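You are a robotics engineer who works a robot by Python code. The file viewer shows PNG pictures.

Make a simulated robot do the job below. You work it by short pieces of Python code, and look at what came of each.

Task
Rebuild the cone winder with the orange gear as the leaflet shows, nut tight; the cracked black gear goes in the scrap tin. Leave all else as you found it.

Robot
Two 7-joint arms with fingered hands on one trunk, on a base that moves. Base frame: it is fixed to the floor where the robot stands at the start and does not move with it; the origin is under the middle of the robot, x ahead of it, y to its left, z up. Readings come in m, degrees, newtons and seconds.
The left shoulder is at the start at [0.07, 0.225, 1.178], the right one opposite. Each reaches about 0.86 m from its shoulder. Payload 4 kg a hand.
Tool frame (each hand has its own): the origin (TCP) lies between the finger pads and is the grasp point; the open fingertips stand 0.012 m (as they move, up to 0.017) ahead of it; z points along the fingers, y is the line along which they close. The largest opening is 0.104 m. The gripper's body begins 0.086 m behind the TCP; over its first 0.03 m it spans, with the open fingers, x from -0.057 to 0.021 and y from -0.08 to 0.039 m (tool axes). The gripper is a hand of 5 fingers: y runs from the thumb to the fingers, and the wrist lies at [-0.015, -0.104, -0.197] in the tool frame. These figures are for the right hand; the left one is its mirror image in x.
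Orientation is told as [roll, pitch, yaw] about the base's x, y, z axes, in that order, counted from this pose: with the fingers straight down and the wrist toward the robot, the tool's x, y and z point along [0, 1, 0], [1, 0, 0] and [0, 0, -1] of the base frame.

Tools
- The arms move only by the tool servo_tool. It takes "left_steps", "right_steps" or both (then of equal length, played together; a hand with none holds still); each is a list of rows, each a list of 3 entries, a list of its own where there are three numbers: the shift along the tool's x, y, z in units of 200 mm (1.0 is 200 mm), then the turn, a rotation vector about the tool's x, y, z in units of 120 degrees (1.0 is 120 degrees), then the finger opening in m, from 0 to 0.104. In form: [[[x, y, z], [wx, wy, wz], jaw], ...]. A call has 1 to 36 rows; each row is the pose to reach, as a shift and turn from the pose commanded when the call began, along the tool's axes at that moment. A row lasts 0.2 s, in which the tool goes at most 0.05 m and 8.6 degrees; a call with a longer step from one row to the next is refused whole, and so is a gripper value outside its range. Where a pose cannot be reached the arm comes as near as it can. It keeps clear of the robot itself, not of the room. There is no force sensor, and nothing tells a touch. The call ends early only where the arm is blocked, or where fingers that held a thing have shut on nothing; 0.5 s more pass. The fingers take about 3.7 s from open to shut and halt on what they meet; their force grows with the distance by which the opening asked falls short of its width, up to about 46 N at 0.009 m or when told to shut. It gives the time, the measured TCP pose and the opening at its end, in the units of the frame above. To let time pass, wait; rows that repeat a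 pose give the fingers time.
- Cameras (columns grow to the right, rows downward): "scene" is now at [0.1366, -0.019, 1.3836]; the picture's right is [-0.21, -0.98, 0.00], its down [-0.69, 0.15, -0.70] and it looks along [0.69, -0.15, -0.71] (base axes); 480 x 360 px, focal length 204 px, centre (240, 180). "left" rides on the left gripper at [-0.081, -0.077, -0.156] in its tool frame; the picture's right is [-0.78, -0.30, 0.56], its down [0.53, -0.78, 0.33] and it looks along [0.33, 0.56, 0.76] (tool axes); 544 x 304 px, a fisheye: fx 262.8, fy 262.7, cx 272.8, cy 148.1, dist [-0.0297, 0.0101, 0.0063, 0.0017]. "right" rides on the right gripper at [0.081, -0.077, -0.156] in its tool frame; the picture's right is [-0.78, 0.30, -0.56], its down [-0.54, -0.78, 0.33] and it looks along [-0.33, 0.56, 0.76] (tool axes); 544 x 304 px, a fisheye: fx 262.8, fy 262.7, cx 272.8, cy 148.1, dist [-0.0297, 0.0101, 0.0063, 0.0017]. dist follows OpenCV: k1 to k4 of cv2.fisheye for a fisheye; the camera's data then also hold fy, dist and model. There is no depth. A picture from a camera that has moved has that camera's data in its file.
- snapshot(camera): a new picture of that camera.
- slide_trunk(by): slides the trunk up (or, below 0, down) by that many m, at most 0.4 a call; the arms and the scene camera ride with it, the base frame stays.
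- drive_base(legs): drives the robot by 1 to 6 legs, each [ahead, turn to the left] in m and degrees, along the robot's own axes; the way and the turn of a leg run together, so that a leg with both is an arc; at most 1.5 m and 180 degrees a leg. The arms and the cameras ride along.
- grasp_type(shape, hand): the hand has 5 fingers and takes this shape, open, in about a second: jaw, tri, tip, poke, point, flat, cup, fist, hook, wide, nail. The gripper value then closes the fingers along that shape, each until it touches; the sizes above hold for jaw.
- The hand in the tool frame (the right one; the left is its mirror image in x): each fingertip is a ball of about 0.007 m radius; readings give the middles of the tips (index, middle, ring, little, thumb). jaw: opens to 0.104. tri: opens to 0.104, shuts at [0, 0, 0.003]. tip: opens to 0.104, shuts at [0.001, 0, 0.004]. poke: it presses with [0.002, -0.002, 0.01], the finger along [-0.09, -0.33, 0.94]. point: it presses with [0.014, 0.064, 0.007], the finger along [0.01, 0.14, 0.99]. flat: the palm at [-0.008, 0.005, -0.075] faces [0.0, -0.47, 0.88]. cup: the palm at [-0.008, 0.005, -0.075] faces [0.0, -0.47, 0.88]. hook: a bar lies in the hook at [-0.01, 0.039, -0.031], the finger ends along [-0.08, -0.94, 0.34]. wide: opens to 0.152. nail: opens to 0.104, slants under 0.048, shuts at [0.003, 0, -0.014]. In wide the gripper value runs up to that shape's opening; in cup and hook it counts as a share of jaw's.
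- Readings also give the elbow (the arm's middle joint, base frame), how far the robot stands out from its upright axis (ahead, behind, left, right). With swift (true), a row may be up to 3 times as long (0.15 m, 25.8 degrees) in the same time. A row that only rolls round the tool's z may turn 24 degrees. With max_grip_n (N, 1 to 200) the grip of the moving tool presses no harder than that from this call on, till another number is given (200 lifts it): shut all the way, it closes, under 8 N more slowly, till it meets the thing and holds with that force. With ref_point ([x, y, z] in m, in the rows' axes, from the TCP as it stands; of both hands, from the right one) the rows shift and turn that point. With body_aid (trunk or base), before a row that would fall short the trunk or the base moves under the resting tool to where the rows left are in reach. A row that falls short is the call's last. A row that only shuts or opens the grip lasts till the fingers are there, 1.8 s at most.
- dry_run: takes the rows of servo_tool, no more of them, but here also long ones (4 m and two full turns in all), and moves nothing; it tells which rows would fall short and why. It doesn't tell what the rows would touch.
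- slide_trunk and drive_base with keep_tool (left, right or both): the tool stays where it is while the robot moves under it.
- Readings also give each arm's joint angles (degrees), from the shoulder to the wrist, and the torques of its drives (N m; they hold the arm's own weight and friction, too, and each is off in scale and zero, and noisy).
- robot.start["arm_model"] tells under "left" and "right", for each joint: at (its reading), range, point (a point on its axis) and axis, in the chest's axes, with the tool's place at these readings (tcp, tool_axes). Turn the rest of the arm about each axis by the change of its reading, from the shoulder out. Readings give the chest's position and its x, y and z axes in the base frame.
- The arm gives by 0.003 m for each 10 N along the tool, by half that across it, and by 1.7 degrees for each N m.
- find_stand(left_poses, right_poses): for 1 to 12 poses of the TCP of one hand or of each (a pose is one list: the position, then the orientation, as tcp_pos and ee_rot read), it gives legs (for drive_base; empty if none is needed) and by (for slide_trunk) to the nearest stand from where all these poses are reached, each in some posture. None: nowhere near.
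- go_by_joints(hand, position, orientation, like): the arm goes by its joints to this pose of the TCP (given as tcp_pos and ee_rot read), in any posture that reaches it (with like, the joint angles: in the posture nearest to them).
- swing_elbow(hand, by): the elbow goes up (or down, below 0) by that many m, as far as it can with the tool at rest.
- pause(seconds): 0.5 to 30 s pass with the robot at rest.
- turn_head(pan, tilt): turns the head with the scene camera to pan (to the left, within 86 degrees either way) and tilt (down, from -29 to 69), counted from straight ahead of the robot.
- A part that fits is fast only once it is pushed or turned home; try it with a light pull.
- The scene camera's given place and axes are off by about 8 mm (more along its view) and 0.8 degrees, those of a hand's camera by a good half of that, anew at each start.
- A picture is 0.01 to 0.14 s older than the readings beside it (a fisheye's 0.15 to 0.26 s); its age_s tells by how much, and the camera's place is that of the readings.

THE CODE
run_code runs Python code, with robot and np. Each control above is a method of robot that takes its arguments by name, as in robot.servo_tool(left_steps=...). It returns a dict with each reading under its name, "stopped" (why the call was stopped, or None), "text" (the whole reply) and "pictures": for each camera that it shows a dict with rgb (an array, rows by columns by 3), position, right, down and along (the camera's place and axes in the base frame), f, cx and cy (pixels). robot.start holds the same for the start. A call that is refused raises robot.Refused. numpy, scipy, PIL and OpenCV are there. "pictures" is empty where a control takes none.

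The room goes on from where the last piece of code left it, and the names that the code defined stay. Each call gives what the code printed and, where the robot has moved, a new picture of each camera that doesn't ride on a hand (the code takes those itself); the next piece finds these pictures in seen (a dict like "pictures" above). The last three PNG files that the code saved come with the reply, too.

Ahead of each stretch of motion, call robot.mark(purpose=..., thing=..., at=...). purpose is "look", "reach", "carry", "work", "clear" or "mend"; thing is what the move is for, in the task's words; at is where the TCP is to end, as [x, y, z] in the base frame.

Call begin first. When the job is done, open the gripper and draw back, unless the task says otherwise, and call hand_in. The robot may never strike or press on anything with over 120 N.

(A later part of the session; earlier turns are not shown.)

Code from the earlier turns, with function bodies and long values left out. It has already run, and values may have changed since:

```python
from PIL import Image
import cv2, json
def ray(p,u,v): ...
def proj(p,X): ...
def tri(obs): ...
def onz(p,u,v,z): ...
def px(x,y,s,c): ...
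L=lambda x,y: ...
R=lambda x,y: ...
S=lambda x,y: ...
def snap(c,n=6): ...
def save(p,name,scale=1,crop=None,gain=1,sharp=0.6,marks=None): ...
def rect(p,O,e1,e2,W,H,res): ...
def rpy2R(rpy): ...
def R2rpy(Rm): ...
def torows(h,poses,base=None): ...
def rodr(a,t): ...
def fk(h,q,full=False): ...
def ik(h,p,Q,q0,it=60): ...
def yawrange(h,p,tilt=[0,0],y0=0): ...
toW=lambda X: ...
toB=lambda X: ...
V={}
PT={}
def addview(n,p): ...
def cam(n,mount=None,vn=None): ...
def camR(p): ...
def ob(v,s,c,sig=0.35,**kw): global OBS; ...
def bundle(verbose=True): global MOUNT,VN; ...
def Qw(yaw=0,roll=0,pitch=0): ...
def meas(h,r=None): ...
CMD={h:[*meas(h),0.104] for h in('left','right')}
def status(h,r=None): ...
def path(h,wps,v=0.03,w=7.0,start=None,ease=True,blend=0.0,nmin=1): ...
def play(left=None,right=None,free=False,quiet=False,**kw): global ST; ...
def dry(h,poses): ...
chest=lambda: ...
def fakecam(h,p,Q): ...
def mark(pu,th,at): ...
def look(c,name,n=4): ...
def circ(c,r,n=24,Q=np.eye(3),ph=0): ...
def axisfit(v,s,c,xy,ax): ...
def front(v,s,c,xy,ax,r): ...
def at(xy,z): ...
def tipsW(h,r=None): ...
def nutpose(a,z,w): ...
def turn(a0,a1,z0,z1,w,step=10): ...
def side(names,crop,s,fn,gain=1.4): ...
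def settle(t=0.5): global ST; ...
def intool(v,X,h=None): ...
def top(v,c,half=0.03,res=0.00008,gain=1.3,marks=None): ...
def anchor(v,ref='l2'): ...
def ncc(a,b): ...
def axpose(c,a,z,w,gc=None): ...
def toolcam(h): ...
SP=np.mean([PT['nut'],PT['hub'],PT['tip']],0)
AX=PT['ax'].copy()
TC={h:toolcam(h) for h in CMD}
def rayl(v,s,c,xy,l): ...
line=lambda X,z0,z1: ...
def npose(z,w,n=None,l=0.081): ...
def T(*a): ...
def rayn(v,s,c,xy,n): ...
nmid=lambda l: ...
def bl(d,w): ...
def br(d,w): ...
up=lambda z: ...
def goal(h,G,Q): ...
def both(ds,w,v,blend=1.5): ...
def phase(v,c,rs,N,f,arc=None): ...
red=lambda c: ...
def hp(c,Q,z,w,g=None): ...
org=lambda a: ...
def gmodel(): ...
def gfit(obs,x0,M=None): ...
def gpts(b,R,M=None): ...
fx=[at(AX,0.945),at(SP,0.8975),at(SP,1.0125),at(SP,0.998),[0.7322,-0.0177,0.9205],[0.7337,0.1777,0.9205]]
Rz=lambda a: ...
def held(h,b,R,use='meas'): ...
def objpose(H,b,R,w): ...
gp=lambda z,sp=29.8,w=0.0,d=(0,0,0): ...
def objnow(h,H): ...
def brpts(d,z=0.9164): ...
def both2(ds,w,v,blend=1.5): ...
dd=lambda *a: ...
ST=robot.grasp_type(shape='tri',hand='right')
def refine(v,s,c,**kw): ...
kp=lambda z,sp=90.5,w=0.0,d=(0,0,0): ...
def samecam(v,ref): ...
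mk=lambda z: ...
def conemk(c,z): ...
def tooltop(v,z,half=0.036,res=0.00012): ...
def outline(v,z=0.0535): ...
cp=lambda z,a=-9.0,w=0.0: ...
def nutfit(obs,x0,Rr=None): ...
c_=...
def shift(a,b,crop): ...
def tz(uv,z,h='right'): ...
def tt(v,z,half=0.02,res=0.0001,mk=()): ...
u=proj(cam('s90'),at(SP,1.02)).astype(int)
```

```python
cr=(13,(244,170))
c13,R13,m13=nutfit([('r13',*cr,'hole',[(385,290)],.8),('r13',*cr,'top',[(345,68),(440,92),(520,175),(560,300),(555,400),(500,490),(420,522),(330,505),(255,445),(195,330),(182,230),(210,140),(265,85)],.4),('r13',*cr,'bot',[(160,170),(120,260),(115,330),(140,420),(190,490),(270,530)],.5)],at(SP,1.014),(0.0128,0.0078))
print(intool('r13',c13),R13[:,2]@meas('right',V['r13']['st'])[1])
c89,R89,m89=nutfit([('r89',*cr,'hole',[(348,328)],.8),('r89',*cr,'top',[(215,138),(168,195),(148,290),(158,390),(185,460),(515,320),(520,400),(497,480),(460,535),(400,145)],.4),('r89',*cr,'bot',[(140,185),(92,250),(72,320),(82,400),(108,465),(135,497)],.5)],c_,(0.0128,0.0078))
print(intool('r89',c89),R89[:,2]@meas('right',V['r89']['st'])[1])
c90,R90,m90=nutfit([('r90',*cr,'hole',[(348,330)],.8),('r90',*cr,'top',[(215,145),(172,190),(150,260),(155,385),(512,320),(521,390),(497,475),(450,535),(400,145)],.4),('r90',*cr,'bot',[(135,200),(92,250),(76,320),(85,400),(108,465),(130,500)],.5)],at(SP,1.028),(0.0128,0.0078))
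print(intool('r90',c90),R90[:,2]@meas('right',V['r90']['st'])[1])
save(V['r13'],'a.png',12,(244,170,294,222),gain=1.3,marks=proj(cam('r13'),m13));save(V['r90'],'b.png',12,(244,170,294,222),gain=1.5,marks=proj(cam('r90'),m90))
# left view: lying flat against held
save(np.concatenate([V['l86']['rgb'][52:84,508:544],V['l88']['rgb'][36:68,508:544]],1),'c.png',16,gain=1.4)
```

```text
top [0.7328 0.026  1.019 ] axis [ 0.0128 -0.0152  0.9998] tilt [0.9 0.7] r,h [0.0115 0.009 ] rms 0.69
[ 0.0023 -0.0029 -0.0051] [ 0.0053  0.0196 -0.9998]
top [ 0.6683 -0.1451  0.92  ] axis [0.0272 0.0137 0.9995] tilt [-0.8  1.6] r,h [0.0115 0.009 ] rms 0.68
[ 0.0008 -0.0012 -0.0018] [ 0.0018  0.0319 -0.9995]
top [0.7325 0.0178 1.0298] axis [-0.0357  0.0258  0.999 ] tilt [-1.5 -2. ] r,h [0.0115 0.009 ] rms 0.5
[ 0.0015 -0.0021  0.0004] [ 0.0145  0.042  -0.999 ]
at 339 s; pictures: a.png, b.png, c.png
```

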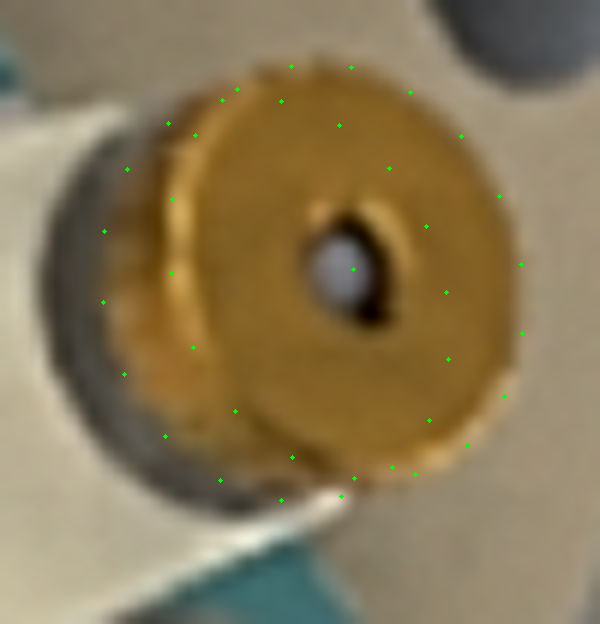

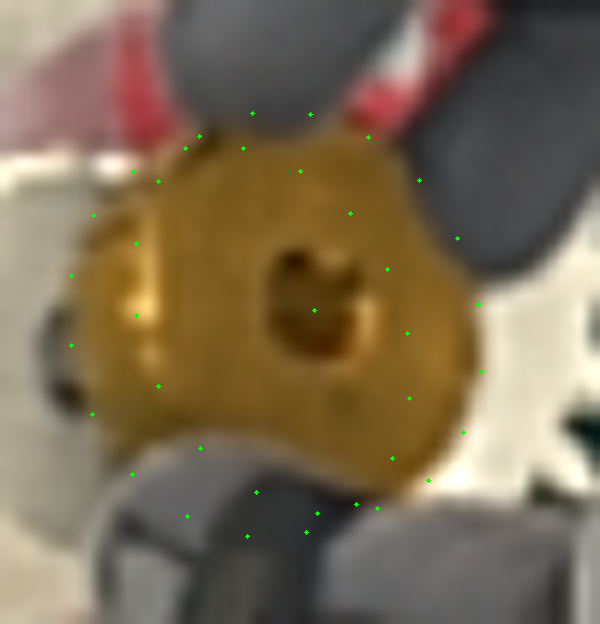

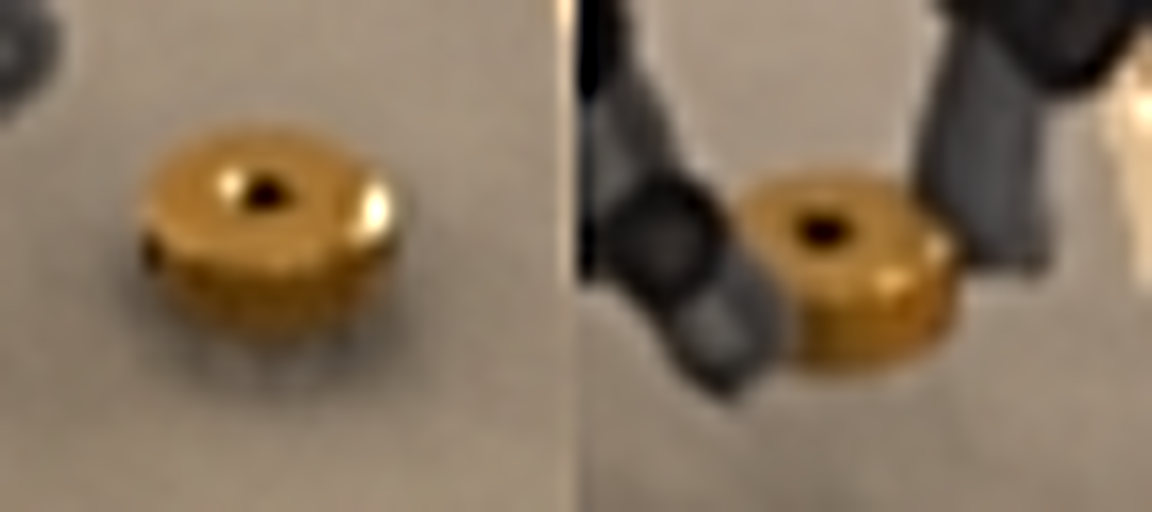

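```python
gN=np.array([0.0001,-0.0014,0])
npz=lambda a,z,w=0.0:axpose(SP,a,z,w,gN)
play(right=path('right',[npz(120,1.026),npz(120,1.0185)],v=[0.002,0.002],blend=0.4))
settle(0.5);look('right','r91',6);look('left','l91',6);samecam('l91','l71');print(ST['right_fingertips'])
side(['r90','r91'],(230,160,300,230),9,'a.png',1.4)
Image.fromarray(np.concatenate([tt('r91',0.019,mk=(0.0142,0.0045)),tt('r91',0.002,mk=(0.013,0.003))],1)).save('b.png')
look('scene','s91',8);save(V['s91'],'c.png',16,(u[0]-22,u[1]-22,u[0]+22,u[1]+22),gain=1.3,marks=proj(cam('s91'),[at(SP,1.0),at(SP,1.0125),at(SP,1.017)]))
```

```text
right t 341.1 pos [0.7316 0.022  1.0176] rpy [ -0.2  -0.1 119.9] err mm [-0.2 -0.5 -0.9] rot [ 0.2 -0.1 -0.1] w 0.016 stopped None 
   q [91.4, 25.2, -85.2, 80.9, 123.8, -79.2, -65.8] tau [17.38, -0.06, 7.94, -1.87, 0.88, 0.4, 0.01]
[[0.0089, 0.0144, 0.0041], [-0.0092, 0.0133, 0.0044], [-0.0248, -0.0041, -0.066], [-0.0366, -0.0052, -0.0704], [0.0003, -0.0193, 0.0035]]
at 342 s; pictures: scene, a.png, b.png, c.png
```

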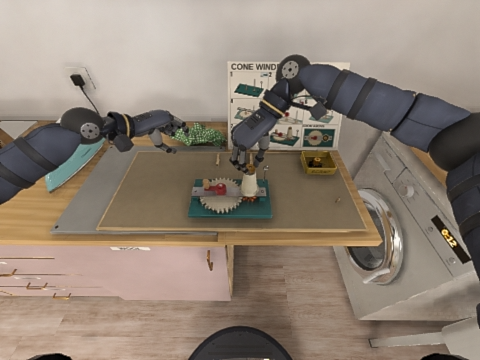

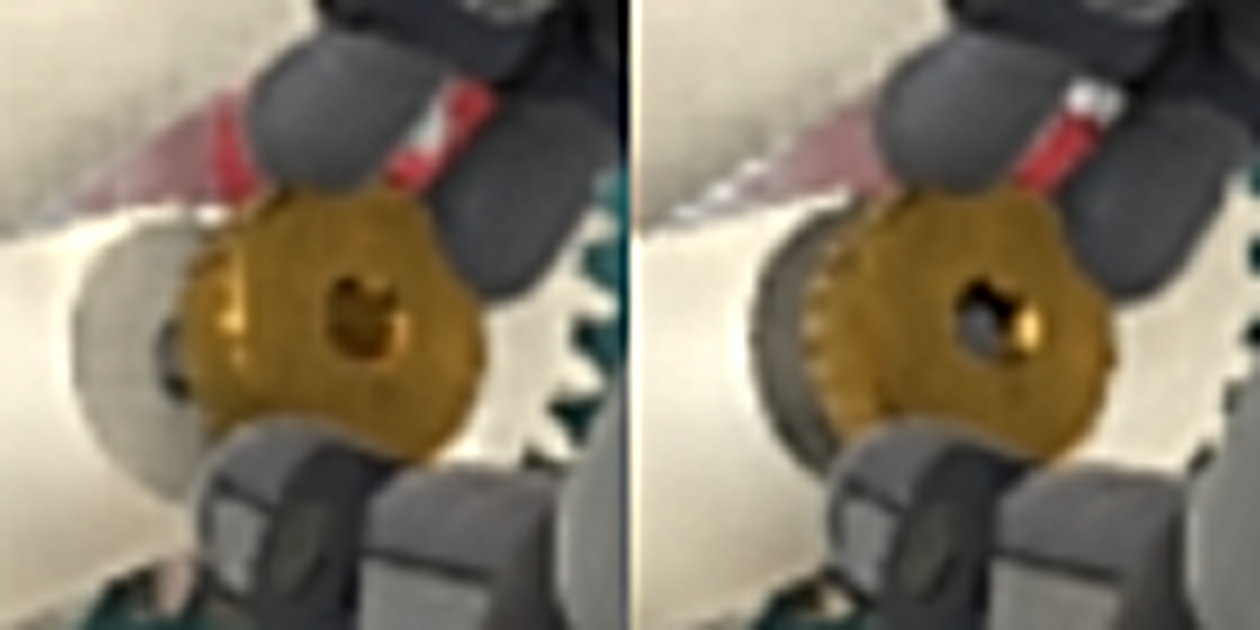

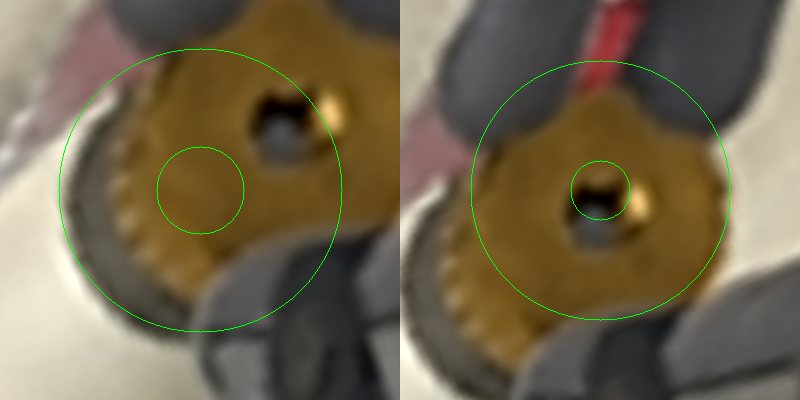

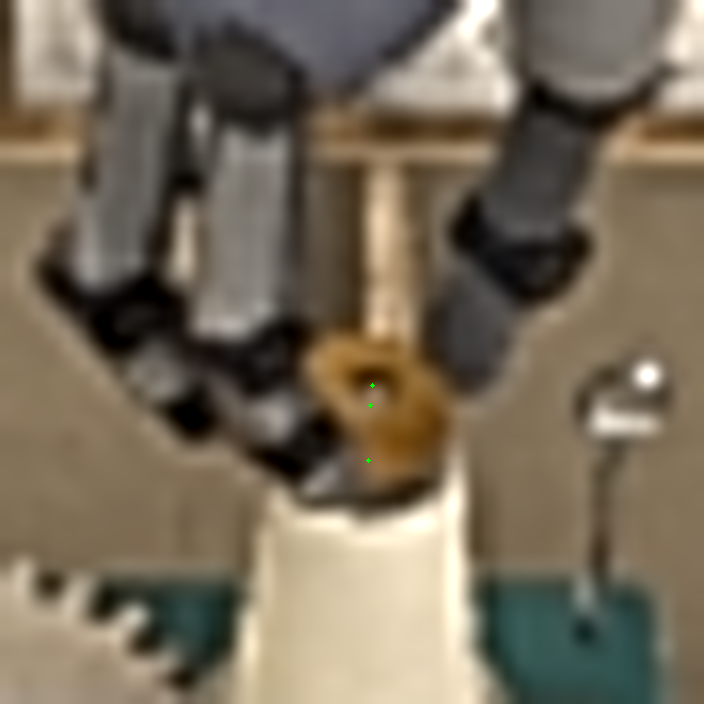

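```python
def turng(a0,a1,z0,z1,w,g0,g1,step=11):
    n=int(np.ceil(abs(a1-a0)/step));wt=np.r_[0.5,np.ones(max(n-1,0)),0.5];s=np.cumsum(wt)/wt.sum()
    return [axpose(SP,a0+(a1-a0)*t,z0+(z1-z0)*t,w,g0+(g1-g0)*t) for t in s]
mark('work','nut',nutpose(-60,1.011,0)[0])
play(right=[npz(120,1.017),npz(120,1.0158)]+turng(120,-60,1.0158,1.0148,0.0,gN,gN*0.6))
settle(0.5);look('right','r92',6);look('left','l92',6);samecam('l92','l71');print(ST['right_fingertips'])
side(['r91','r92'],(230,160,300,230),9,'a.png',1.4)
side(['l2','l4','l13','l92'],(440,20,490,80),7,'b.png',1.4)
print(phase('l92',at(AX,0.9095),[0.059,0.061],30,red,(120,240)))
```

```text
right t 345.9 pos [0.7326 0.0201 1.017 ] rpy [  0.3   0.  -60.3] err mm [-0.2 -0.4  2.2] rot [ 0.1 -0.3 -0.3] w 0.0154 stopped None 
   q [110.6, 5.2, -106.7, 93.6, 88.0, -104.9, 143.1] tau [13.97, 1.73, 5.0, -4.15, -0.39, -0.45, 0.1]
[[0.0083, 0.0134, 0.0036], [-0.0091, 0.0126, 0.0041], [-0.0248, -0.0041, -0.066], [-0.0366, -0.0052, -0.0704], [0.0003, -0.0193, 0.0035]]
(5.8, 23.3)
at 346 s; pictures: scene, a.png, b.png
```

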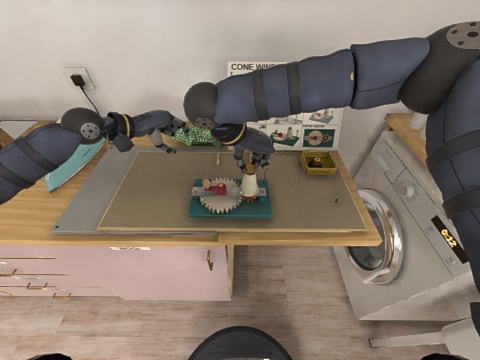

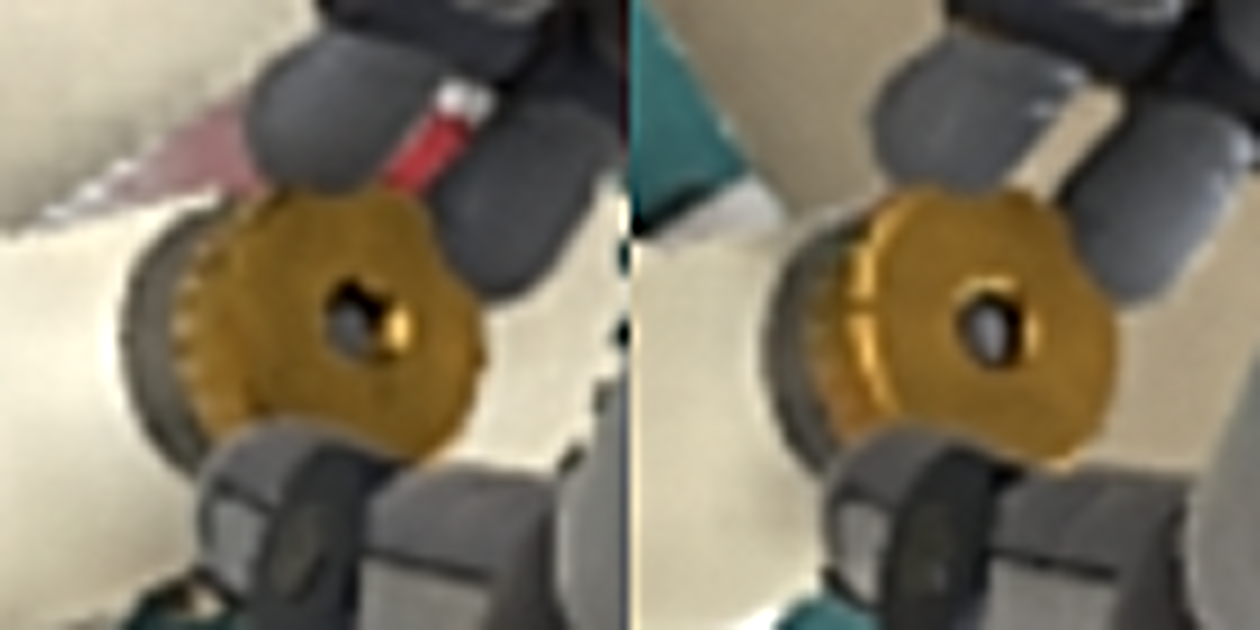

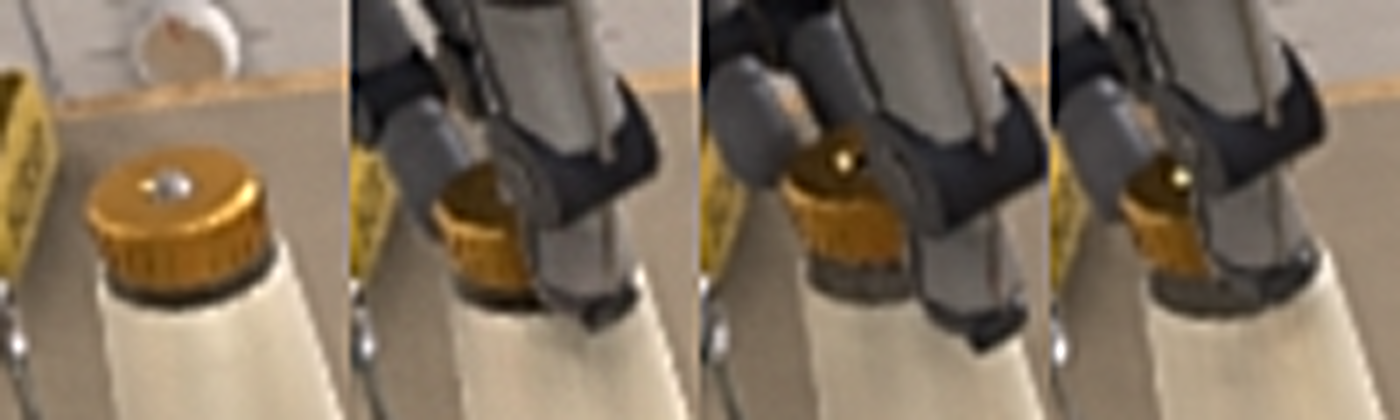

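```python
def regrip(z,a1=120,g=18):
    p,Q,_=CMD['right'];a0=R2rpy(Q)[2]
    play(right=[(p,Q,0.042)]+turn(a0,a1,p[2],z,0.042,18),quiet=True)
    play(right=[nutpose(a1,z,0.0)],max_grip_n=g,quiet=True)
def rep():
    p,Q=meas('right');f=np.array(ST['right_fingertips'])[[0,1,4]]*1e3
    print('t',ST['clock'],'yaw',R2rpy(Q)[2].round(1),'z',p[2].round(4),'err',((p-CMD['right'][0])*1e3).round(1),'w',ST['right_width'],'tips xy',f[:,:2].round(1).tolist(),'tau',ST['right_joint torques'])
def stroke(z0,z1,a0=120,a1=-60,step=11):
    play(right=turn(a0,a1,z0,z1,0.0,step),quiet=True);rep()
regrip(1.014);rep();stroke(1.014,1.013)
regrip(1.0135);rep();stroke(1.0135,1.0127)
settle(0.5);look('right','r93',6);look('left','l93',6);samecam('l93','l71')
side(['r4','r92','r93'],(235,165,300,225),7,'a.png',1.4)
side(['l4','l13','l92','l93'],(440,20,490,80),7,'b.png',1.4)
print(phase('l93',at(AX,0.9095),[0.059,0.061],30,red,(120,240)))
```

```text
t 352.0 yaw 120.0 z 1.014 err [0.3 0.  0. ] w 0.0181 tips xy [[8.0, 17.4], [-7.7, 16.7], [0.8, -14.7]] tau [16.49, -0.75, 7.36, -1.88, 0.98, 0.26, 0.06]
t 356.1 yaw -59.9 z 1.0131 err [0.6 1.1 0.1] w 0.0166 tips xy [[9.1, 16.0], [-9.4, 15.6], [0.0, -15.7]] tau [14.62, 2.23, 5.17, -3.87, -0.52, -1.16, 0.02]
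t 361.6 yaw 119.9 z 1.0126 err [ 0.3  0.2 -0.9] w 0.0171 tips xy [[8.7, 16.3], [-9.4, 15.8], [0.0, -16.1]] tau [17.23, 0.59, 7.6, -2.16, 0.53, 0.42, 0.0]
t 365.6 yaw -59.8 z 1.0128 err [0.1 0.7 0.1] w 0.016 tips xy [[9.0, 15.1], [-9.3, 14.9], [-1.1, -17.2]] tau [14.74, 2.03, 5.87, -3.63, 0.05, -0.84, -0.13]
(6.3, 24.3)
at 366 s; pictures: scene, a.png, b.png
```

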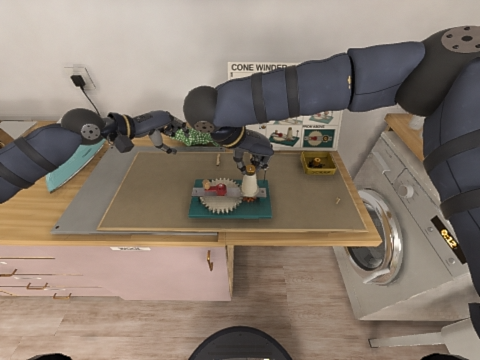

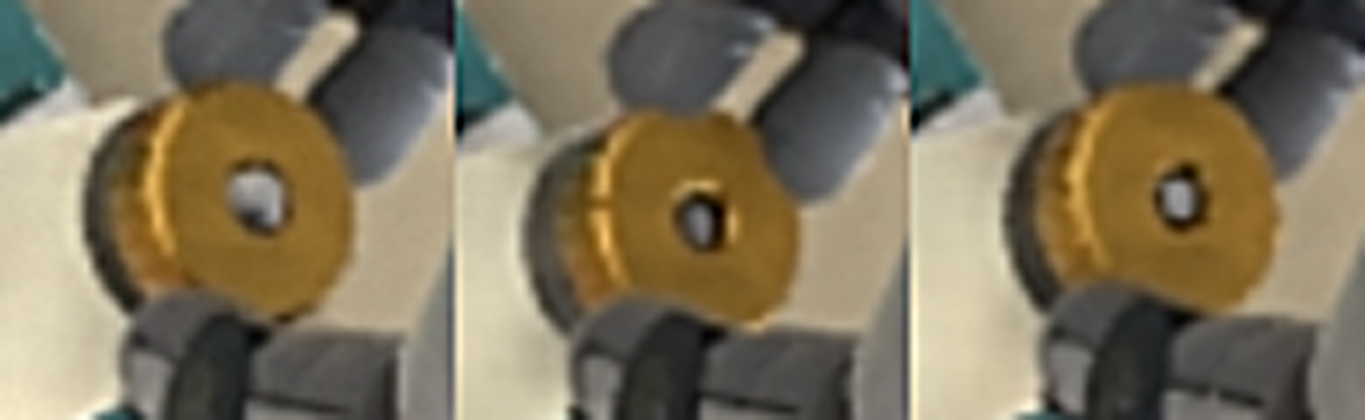

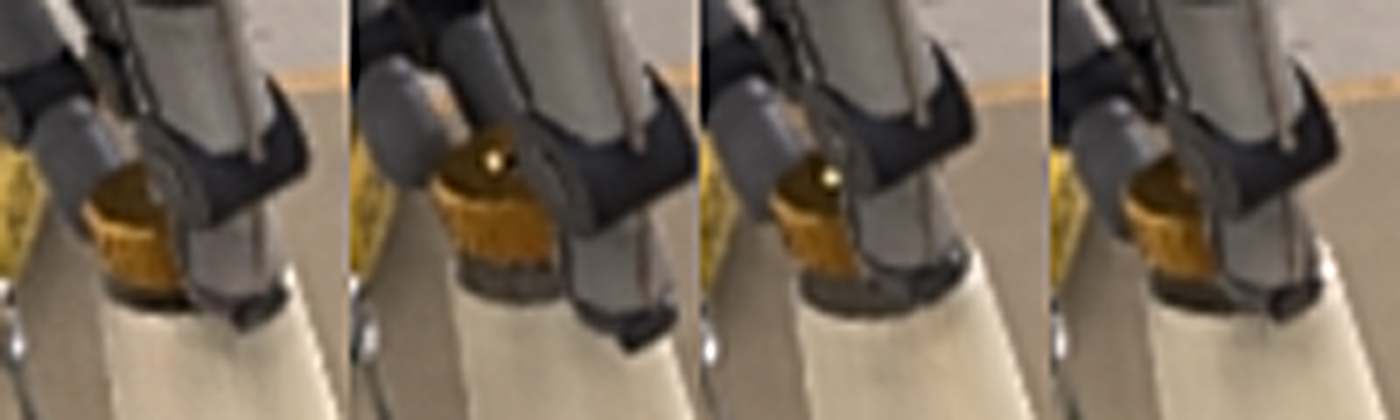

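```python
def shiftg(a,b,crop,wv=(1,0,-1)):
    g=[cv2.GaussianBlur(cv2.resize((V[k]['rgb'].astype(np.float32)@np.array(wv,np.float32))[max(crop[1]-8,0):crop[3]+8,crop[0]-8:crop[2]+8],None,fx=10,fy=10,interpolation=cv2.INTER_CUBIC),(0,0),4) for k in(a,b)]
    t=g[0][80:-80,80:-80];m=cv2.matchTemplate(g[1],t,cv2.TM_CCOEFF_NORMED);_,mx,_,l=cv2.minMaxLoc(m);return (np.array(l)-80)/10,round(mx,2)
print(proj(cam('l71'),[at(SP,1.010),at(SP,1.011)]))
for v in('l3','l4','l8','l13','l92','l93'):
    print(v,'nut',shiftg('l4',v,(449,46,461,62)),'cone',shiftg('l4',v,(452,60,468,70),(0,0,1)),'eye',shiftg('l4',v,(434,58,448,76),(0,0,1)))
side(['l3','l4','l8','l93'],(440,35,480,75),8,'b.png',1.4)
side(['r4','r8','r13','r93'],(255,175,290,210),10,'a.png',1.4)
```

```text
[[463.4888  49.0783]
 [463.2369  48.1813]]
l3 nut (array([ 0.2, -1.5]), 0.91) cone (array([ 0.2, -0.7]), 0.97) eye (array([ 0.1, -0.1]), 0.96)
l4 nut (array([0., 0.]), 1.0) cone (array([0., 0.]), 1.0) eye (array([0., 0.]), 1.0)
l8 nut (array([ 0.1, -0.5]), 0.99) cone (array([ 0.6, -0.5]), 0.97) eye (array([ 0.2, -0.2]), 0.95)
l13 nut (array([-0.6, -3.8]), 0.98) cone (array([ 0.2, -1.4]), 0.97) eye (array([ 0.4, -0.7]), 0.98)
l92 nut (array([-2. , -1.5]), 0.99) cone (array([-0.6,  0.7]), 0.98) eye (array([-0.9,  1.4]), 0.93)
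l93 nut (array([-1.6, -1.2]), 0.99) cone (array([-0.9,  0.1]), 0.99) eye (array([-0.8,  0.8]), 0.95)
at 366 s; pictures: b.png, a.png
```

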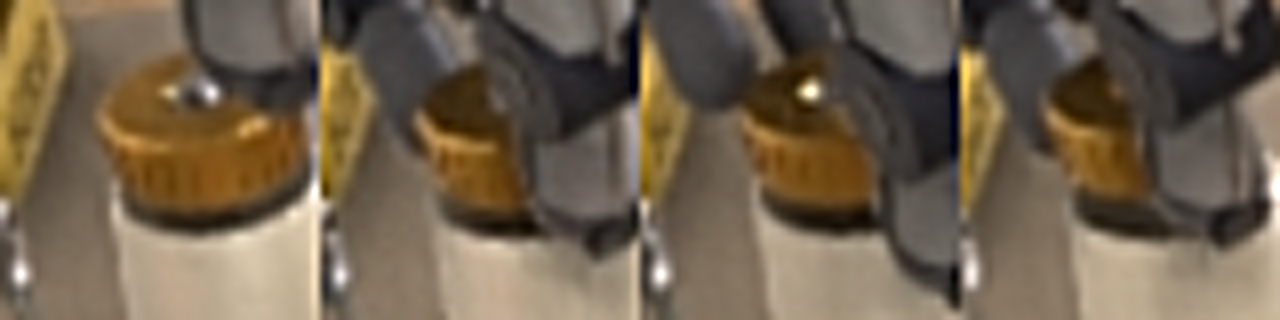

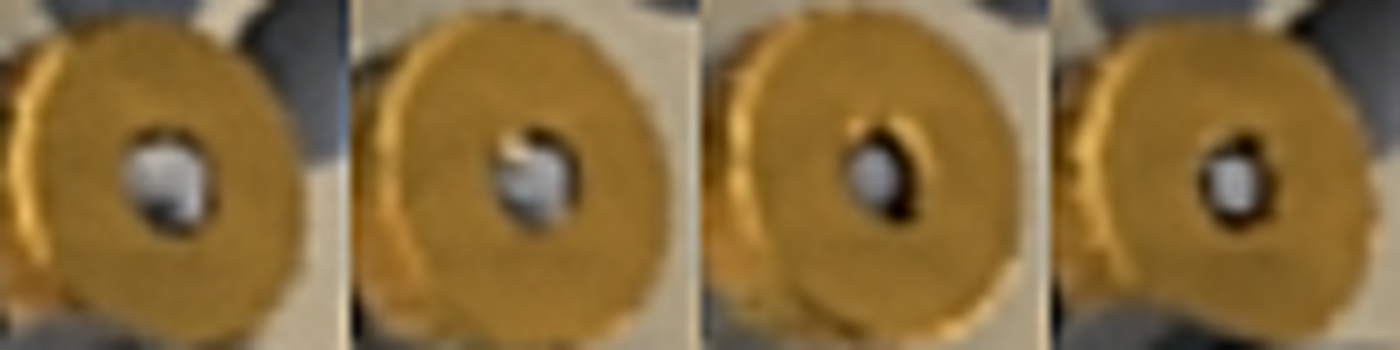

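```python
for z in(1.0130,1.0125,1.0121):
    regrip(z);rep();stroke(z,z-0.0005)
    f=np.array(ST['right_fingertips'])
    if abs(f[4,0])>0.003: break
settle(0.5);look('right','r94',6);look('left','l94',6);samecam('l94','l71')
v='l94';print(v,'nut',shiftg('l4',v,(449,46,461,62)),'cone',shiftg('l4',v,(452,60,468,70),(0,0,1)),'eye',shiftg('l4',v,(434,58,448,76),(0,0,1)))
side(['l4','l8','l93','l94'],(440,35,480,75),8,'b.png',1.4)
side(['r4','r8','r93','r94'],(255,175,290,210),10,'a.png',1.4)
print(phase('l94',at(AX,0.9095),[0.059,0.061],30,red,(120,240)))
for k in('r4','r5','r6'): print(k,V[k]['st']['right_fingertips'],V[k]['st']['right_joint torques'],V[k]['st']['right_joint angles'])
```

```text
t 371.7 yaw 120.1 z 1.0136 err [-1.3  1.5  0.6] w 0.0169 tips xy [[9.6, 16.1], [-9.6, 15.6], [-0.5, -16.8]] tau [17.47, 0.92, 7.23, -2.64, 0.36, 0.25, -0.05]
t 376.0 yaw -60.1 z 1.0121 err [-0.  -1.4 -0.4] w 0.0157 tips xy [[9.3, 14.4], [-8.2, 15.5], [0.0, -17.8]] tau [15.06, 0.66, 5.79, -2.75, 0.04, -0.49, -0.04]
t 381.8 yaw 120.1 z 1.0127 err [1.2 0.3 0.2] w 0.0192 tips xy [[8.5, 15.8], [-7.8, 16.5], [-0.1, -17.5]] tau [17.31, 0.26, 7.43, -1.84, 0.51, 0.08, 0.03]
t 385.8 yaw -60.1 z 1.0121 err [-1.3 -0.3  0.1] w 0.0191 tips xy [[8.8, 15.9], [-9.1, 15.0], [-0.1, -17.5]] tau [14.83, 1.64, 6.27, -3.1, -0.41, -0.38, -0.03]
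t 391.5 yaw 119.8 z 1.0118 err [-0.4  1.1 -0.3] w 0.0175 tips xy [[9.1, 14.9], [-10.7, 14.5], [-0.2, -16.9]] tau [17.41, 0.85, 7.49, -2.04, 0.53, 0.26, 0.02]
t 395.6 yaw -60.2 z 1.0116 err [-0.7  0.   0. ] w 0.0171 tips xy [[9.1, 14.9], [-8.3, 14.0], [1.0, -17.5]] tau [14.77, 1.08, 6.23, -3.6, -0.57, -0.33, 0.04]
l94 nut (array([-1.1,  0.6]), 0.99) cone (array([-1.1,  0.5]), 0.98) eye (array([-0.6,  1.2]), 0.97)
(6.0, 24.5)
r4 [[0.0089, 0.0163, 0.0041], [-0.0095, 0.0161, 0.004], [-0.0238, -0.007, -0.0599], [-0.0357, -0.0087, -0.0663], [-0.0001, -0.0178, 0.0028]] [14.52, 1.55, 5.54, -3.21, -0.28, -0.06, -0.03] [110.2, 4.8, -107.5, 93.7, 88.1, -104.2, 143.5]
r5 [[0.0081, 0.0167, 0.0041], [-0.0096, 0.0128, 0.0034], [-0.0247, -0.0029, -0.0659], [-0.0373, -0.0057, -0.0703], [0.006, -0.0161, 0.0023]] [14.85, 0.29, 6.85, -3.24, -0.98, 0.59, -0.18] [113.0, 15.7, -108.5, 110.3, 72.6, -86.3, 115.4]
r6 [[0.0091, 0.0159, 0.0042], [-0.0094, 0.0151, 0.003], [-0.0247, -0.0029, -0.0659], [-0.0373, -0.0057, -0.0703], [-0.0015, -0.0165, 0.0017]] [13.23, -0.76, 7.27, -2.24, -0.06, 0.85, 0.15] [110.5, 33.4, -108.2, 113.8, 75.0, -49.6, 49.4]
at 396 s; pictures: scene, b.png, a.png
```

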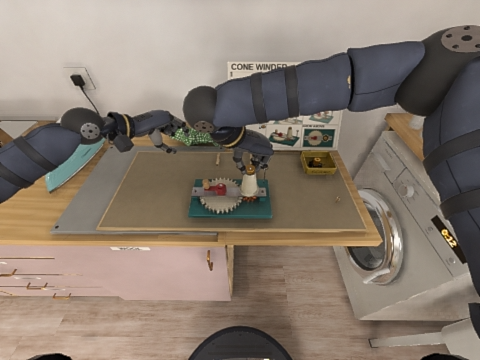

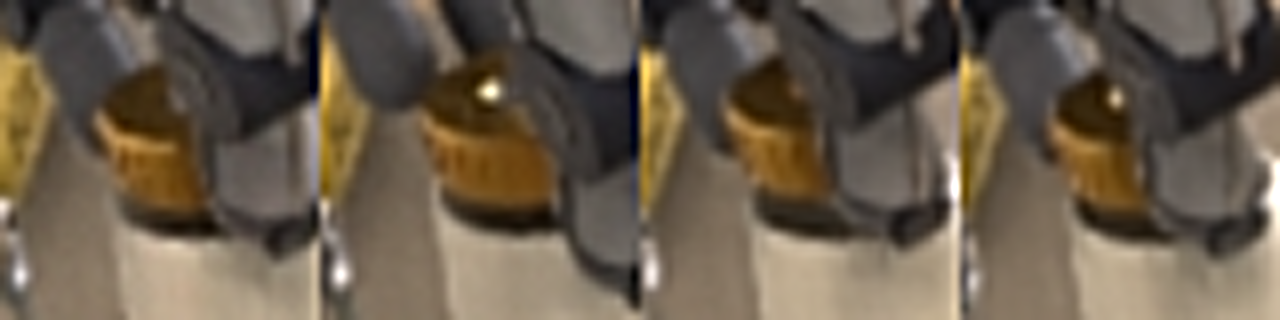

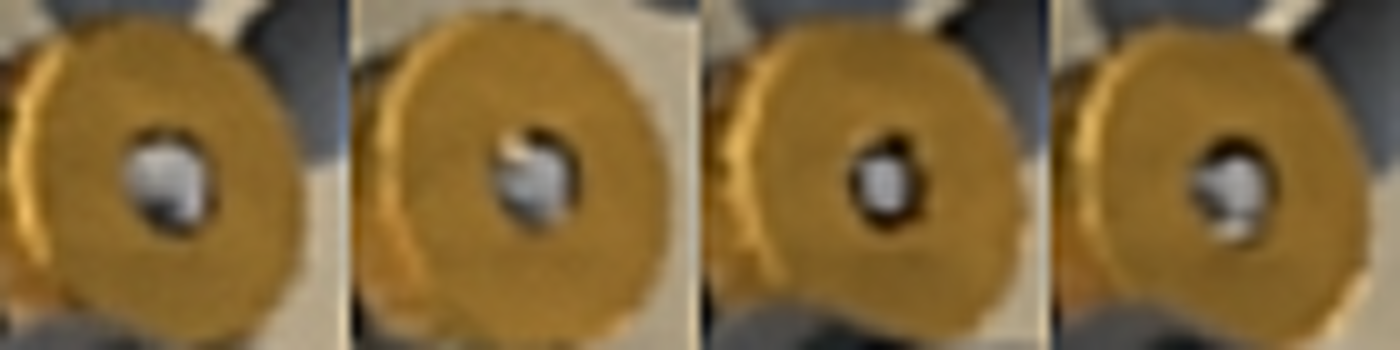

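```python
def basechk(v):
    return [shiftg('l94',v,c,(1,0,0))[0].tolist() for c in((522,96,535,112),(374,238,394,258),(494,276,512,294))]
regrip(1.0117,g=20);rep()
a=120
for b in(50,10,-25,-60):
    stroke(CMD['right'][0][2],CMD['right'][0][2]-0.0001,a,b);a=b
    f=np.array(ST['right_fingertips']);look('left','lx',2);bc=basechk('lx');print('   base',bc)
    if abs(f[4,0])>0.003 or np.abs(bc).max()>1.0: break
settle(0.5);look('right','r95',6);look('left','l95',6);samecam('l95','l71')
v='l95';print(v,'nut',shiftg('l4',v,(449,46,461,62)),'cone',shiftg('l4',v,(452,60,468,70),(0,0,1)),'eye',shiftg('l4',v,(434,58,448,76),(0,0,1)))
side(['l4','l8','l94','l95'],(440,35,480,75),8,'b.png',1.4)
side(['r4','r5','r95'],(235,150,310,240),6,'a.png',1.4)
print(phase('l95',at(AX,0.9095),[0.059,0.061],30,red,(120,240)))
```

```text
t 401.7 yaw 119.7 z 1.0122 err [-0.3  1.4  0.5] w 0.0181 tips xy [[8.7, 16.2], [-7.9, 16.3], [0.9, -16.2]] tau [16.17, 0.53, 7.41, -1.78, 0.63, 0.15, 0.08]
t 403.8 yaw 50.2 z 1.0112 err [-0.8  0.4 -0.4] w 0.0169 tips xy [[8.7, 16.2], [-7.9, 16.3], [0.9, -16.2]] tau [14.84, -0.88, 7.22, -3.03, -0.36, 0.52, 0.09]
   base [[-0.1, 0.0], [-0.2, -0.2], [-0.1, -0.2]]
t 405.2 yaw 10.0 z 1.0112 err [-1.1 -0.  -0.3] w 0.0168 tips xy [[8.7, 16.2], [-9.2, 15.7], [0.9, -16.2]] tau [15.0, -0.02, 6.44, -4.29, -0.81, -0.02, 0.02]
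   base [[-0.1, -0.2], [-0.2, -0.4], [-0.1, -0.5]]
t 406.6 yaw -24.9 z 1.0111 err [-0.4 -0.3 -0.3] w 0.0168 tips xy [[8.7, 16.2], [-9.2, 15.7], [0.9, -16.2]] tau [14.32, 1.03, 6.37, -4.06, -0.78, -0.34, 0.08]
   base [[-0.1, -0.1], [-0.1, -0.4], [-0.1, -0.6]]
t 407.9 yaw -59.9 z 1.011 err [-0.6 -0.3 -0.3] w 0.0168 tips xy [[8.7, 16.2], [-9.2, 15.7], [0.9, -16.2]] tau [14.98, 1.23, 5.88, -3.97, -0.31, -0.44, 0.08]
   base [[0.0, -0.2], [-0.1, -0.5], [-0.1, -0.4]]
l95 nut (array([-0.8,  1.1]), 0.99) cone (array([-1.2,  0.4]), 0.98) eye (array([-0.9,  1.2]), 0.95)
(6.0, 23.0)
at 408 s; pictures: scene, b.png, a.png
```

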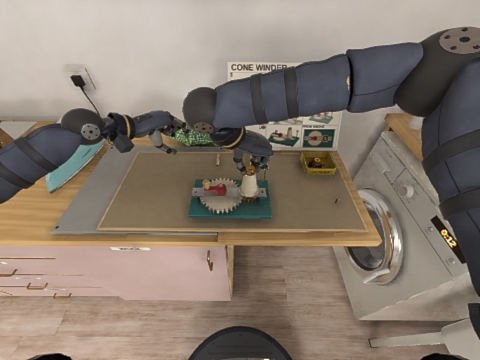

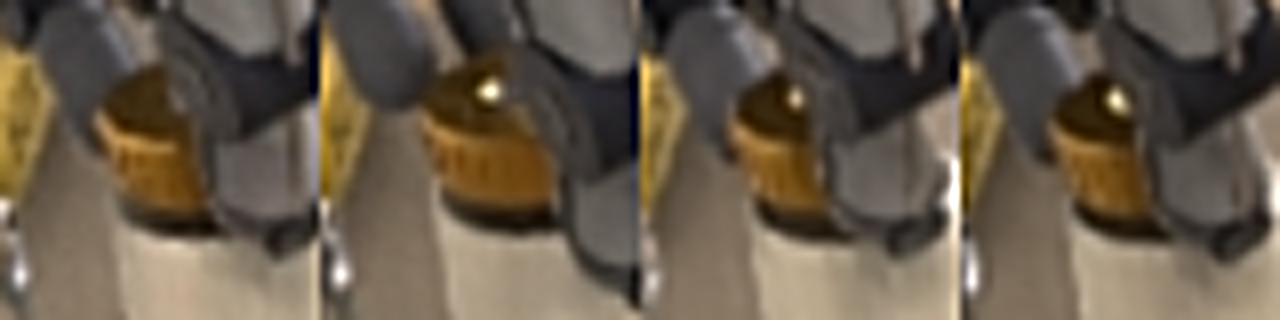

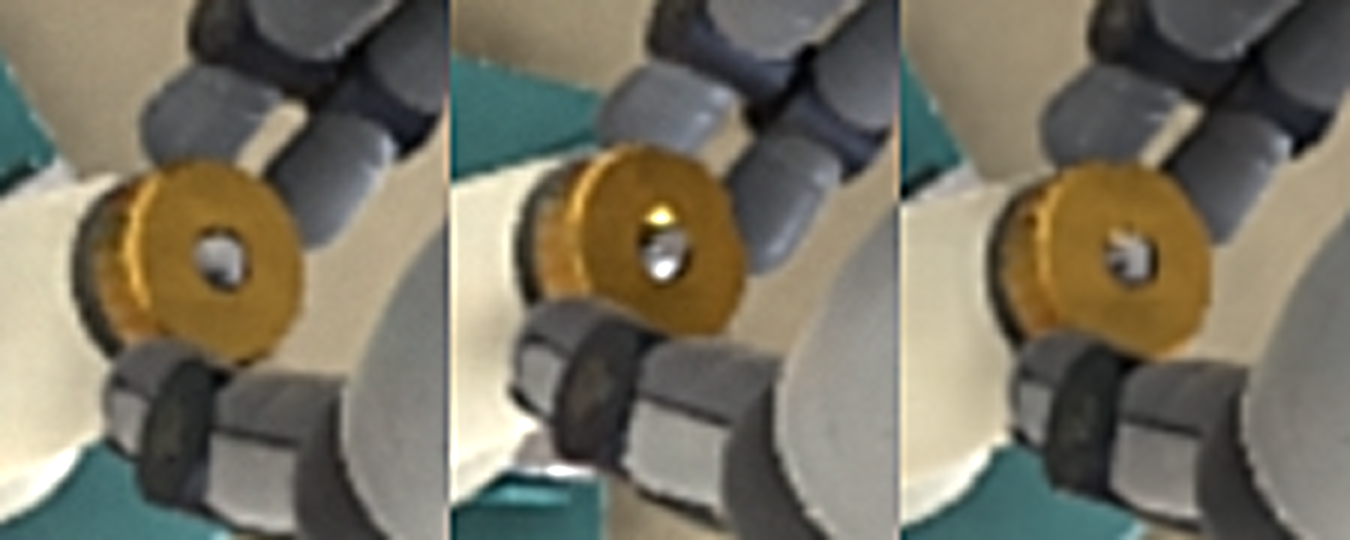

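```python
regrip(1.0114,g=20);rep()
look('right','r96a',4)
a=120
for b in(85,55,25,-5,-35):
    stroke(1.0114,1.0114,a,b,8);a=b
    f=np.array(ST['right_fingertips']);look('left','lx',2);bc=basechk('lx');print('   base',bc)
    if abs(f[4,0])>0.003 or np.abs(bc).max()>1.2: break
settle(0.5);look('right','r96',6);look('left','l96',6);samecam('l96','l71');rep()
side(['l95','l96'],(400,10,544,220),4,'b.png',1.4)
side(['r96a','r96'],(235,150,310,240),8,'a.png',1.4)
print(phase('l96',at(AX,0.9095),[0.059,0.061],30,red,(120,240)),basechk('l96'))
```

```text
t 413.8 yaw 119.9 z 1.0115 err [-0.4  0.9  0.1] w 0.0168 tips xy [[10.3, 15.1], [-8.1, 14.6], [-0.2, -16.6]] tau [16.85, -0.04, 7.57, -1.91, 0.73, 0.08, 0.05]
t 415.4 yaw 84.8 z 1.0116 err [-0.5  0.8  0.2] w 0.0164 tips xy [[9.9, 15.4], [-9.2, 15.3], [-0.2, -16.6]] tau [14.93, -0.13, 7.49, -2.79, 0.28, 0.39, 0.0]
   base [[0.0, -0.2], [-0.1, -0.2], [0.0, -0.1]]
t 416.9 yaw 54.7 z 1.0115 err [-0.3  0.9  0.1] w 0.0164 tips xy [[8.2, 15.4], [-9.2, 15.3], [0.6, -16.9]] tau [14.64, 0.58, 6.79, -2.84, -0.14, 0.07, -0.03]
   base [[-0.1, -0.1], [-0.1, -0.4], [0.0, -0.4]]
t 418.3 yaw 24.8 z 1.0105 err [-0.7  2.5 -0.9] w 0.0157 tips xy [[7.9, 15.1], [-9.2, 15.3], [0.4, -16.7]] tau [13.71, 0.96, 6.54, -3.82, -0.68, -0.08, -0.04]
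   base [[-0.1, -0.1], [0.0, -0.5], [-0.1, -0.4]]
t 419.8 yaw -5.3 z 1.0107 err [-0.6  2.4 -0.7] w 0.0158 tips xy [[7.9, 15.1], [-8.3, 16.1], [-1.9, -16.6]] tau [13.67, 1.1, 5.6, -3.01, -0.32, -0.73, -0.08]
   base [[0.0, -0.4], [0.4, -0.8], [0.3, -0.6]]
t 421.2 yaw -35.1 z 1.0105 err [-0.7  1.7 -0.9] w 0.0157 tips xy [[9.3, 15.3], [-8.8, 15.2], [0.2, -17.1]] tau [14.71, 1.35, 5.26, -3.09, -0.26, -0.79, 0.01]
   base [[0.0, -0.1], [0.3, 0.1], [0.3, 0.1]]
t 421.7 yaw -34.9 z 1.0105 err [-0.7  1.7 -0.9] w 0.0157 tips xy [[7.7, 15.2], [-8.8, 15.2], [0.2, -17.1]] tau [14.48, 2.17, 5.89, -3.56, -0.39, -0.64, -0.02]
(5.4, 23.8) [[0.0, -0.1], [-0.1, -0.5], [0.0, -0.2]]
at 422 s; pictures: scene, b.png, a.png
```

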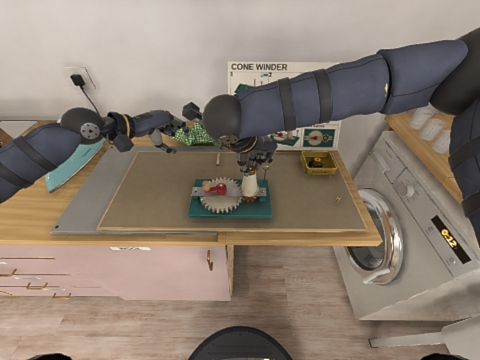

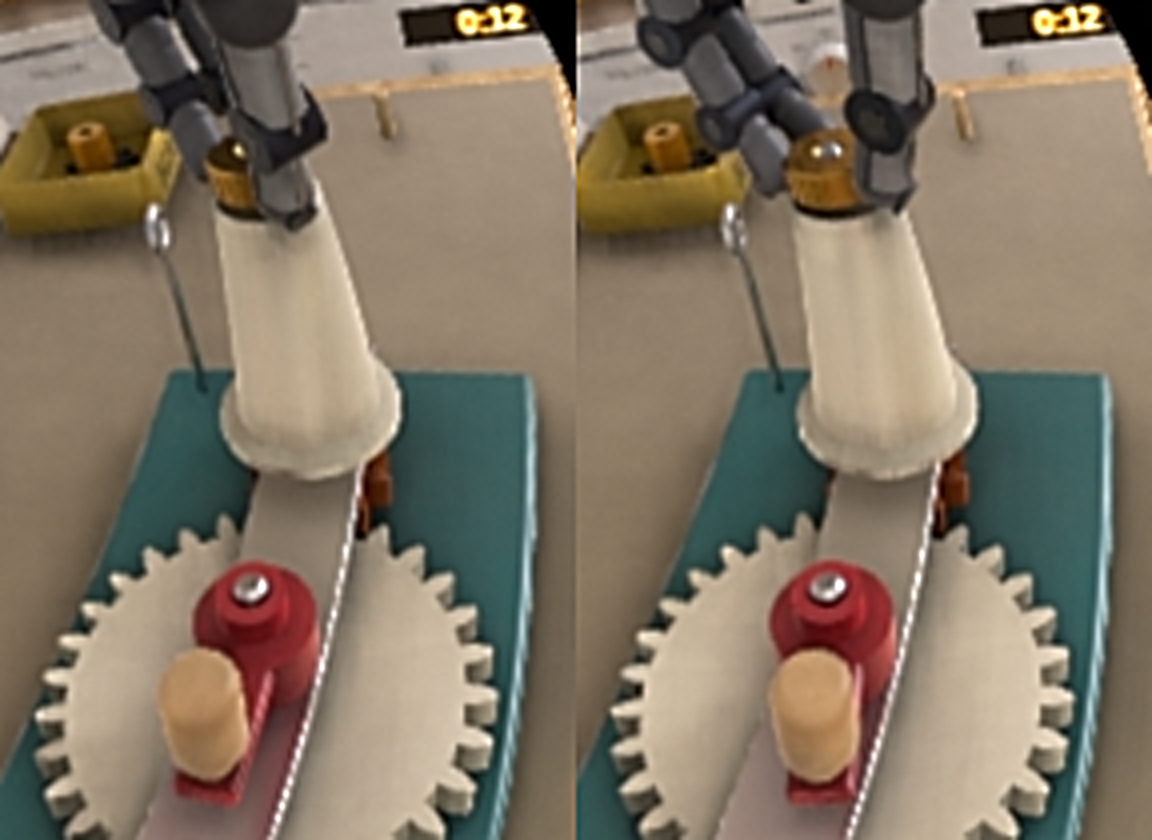

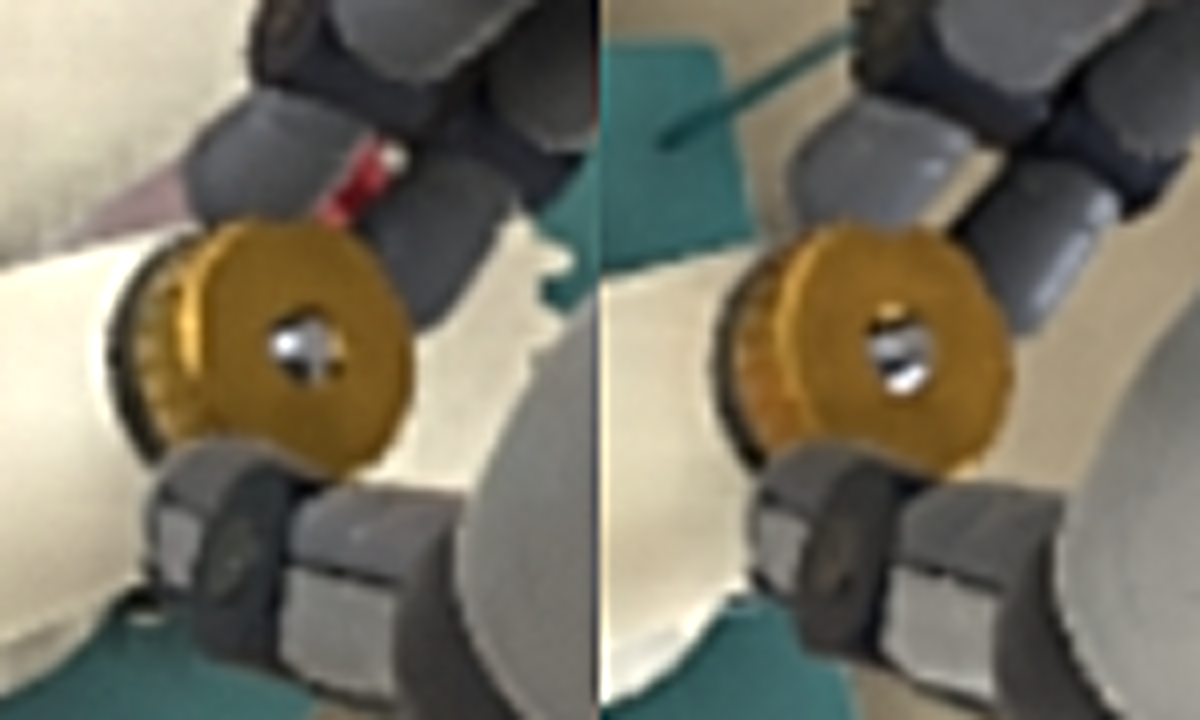

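```python
look('left','l97',12);samecam('l97','l71');look('right','r97',12)
def knurl(v,arc,zs=(1.0035,1.005,1.0065),r=0.013,Ns=range(16,50)):
    cm=cam(v);t=np.radians(np.arange(arc[0],arc[1],0.5));g=0
    for z in zs:
        uv=proj(cm,at(SP,z)+r*np.c_[np.cos(t),np.sin(t),0*t]).astype(np.float32)
        g=g+cv2.remap(cm['rgb'].astype(np.float32),uv[None,:,0],uv[None,:,1],cv2.INTER_LANCZOS4)[0][:,:2].sum(1)
    g=g-cv2.GaussianBlur(g[None],(0,0),12)[0];w=np.hanning(len(t))
    return [(N,round(float(abs(s)),1),round(float(np.degrees(np.angle(s))/N%(360/N)),1)) for N in Ns for s in[(g*w*np.exp(1j*N*t)).sum()/w.sum()]]
for v,arc in(('l2',(60,150)),('l3',(60,150)),('l97',(55,125))): print(v,sorted(knurl(v,arc),key=lambda x:-x[1])[:4])
v='l97';print(v,'nut',shiftg('l3',v,(449,44,464,62)),'eye',shiftg('l3',v,(434,58,448,76),(0,0,1)),'tin',shiftg('l3',v,(404,40,430,70)))
side(['l3','l97'],(440,35,480,75),16,'b.png',1.6)
save(V['r97'],'a.png',16,(244,170,294,222),gain=1.5)
```

```text
l2 [(25, 4.9, 7.9), (26, 4.7, 11.6), (24, 4.6, 3.8), (27, 4.1, 1.8)]
l3 [(25, 4.1, 6.3), (26, 4.0, 10.1), (24, 3.7, 2.1), (27, 3.6, 0.4)]
l97 [(18, 1.5, 6.2), (19, 1.5, 10.3), (17, 1.4, 1.6), (27, 1.4, 1.4)]
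l97 nut (array([-0.2,  1.9]), 0.94) eye (array([-0.9,  1.4]), 0.94) tin (array([-1.9,  2.4]), 0.87)
at 422 s; pictures: b.png, a.png
```

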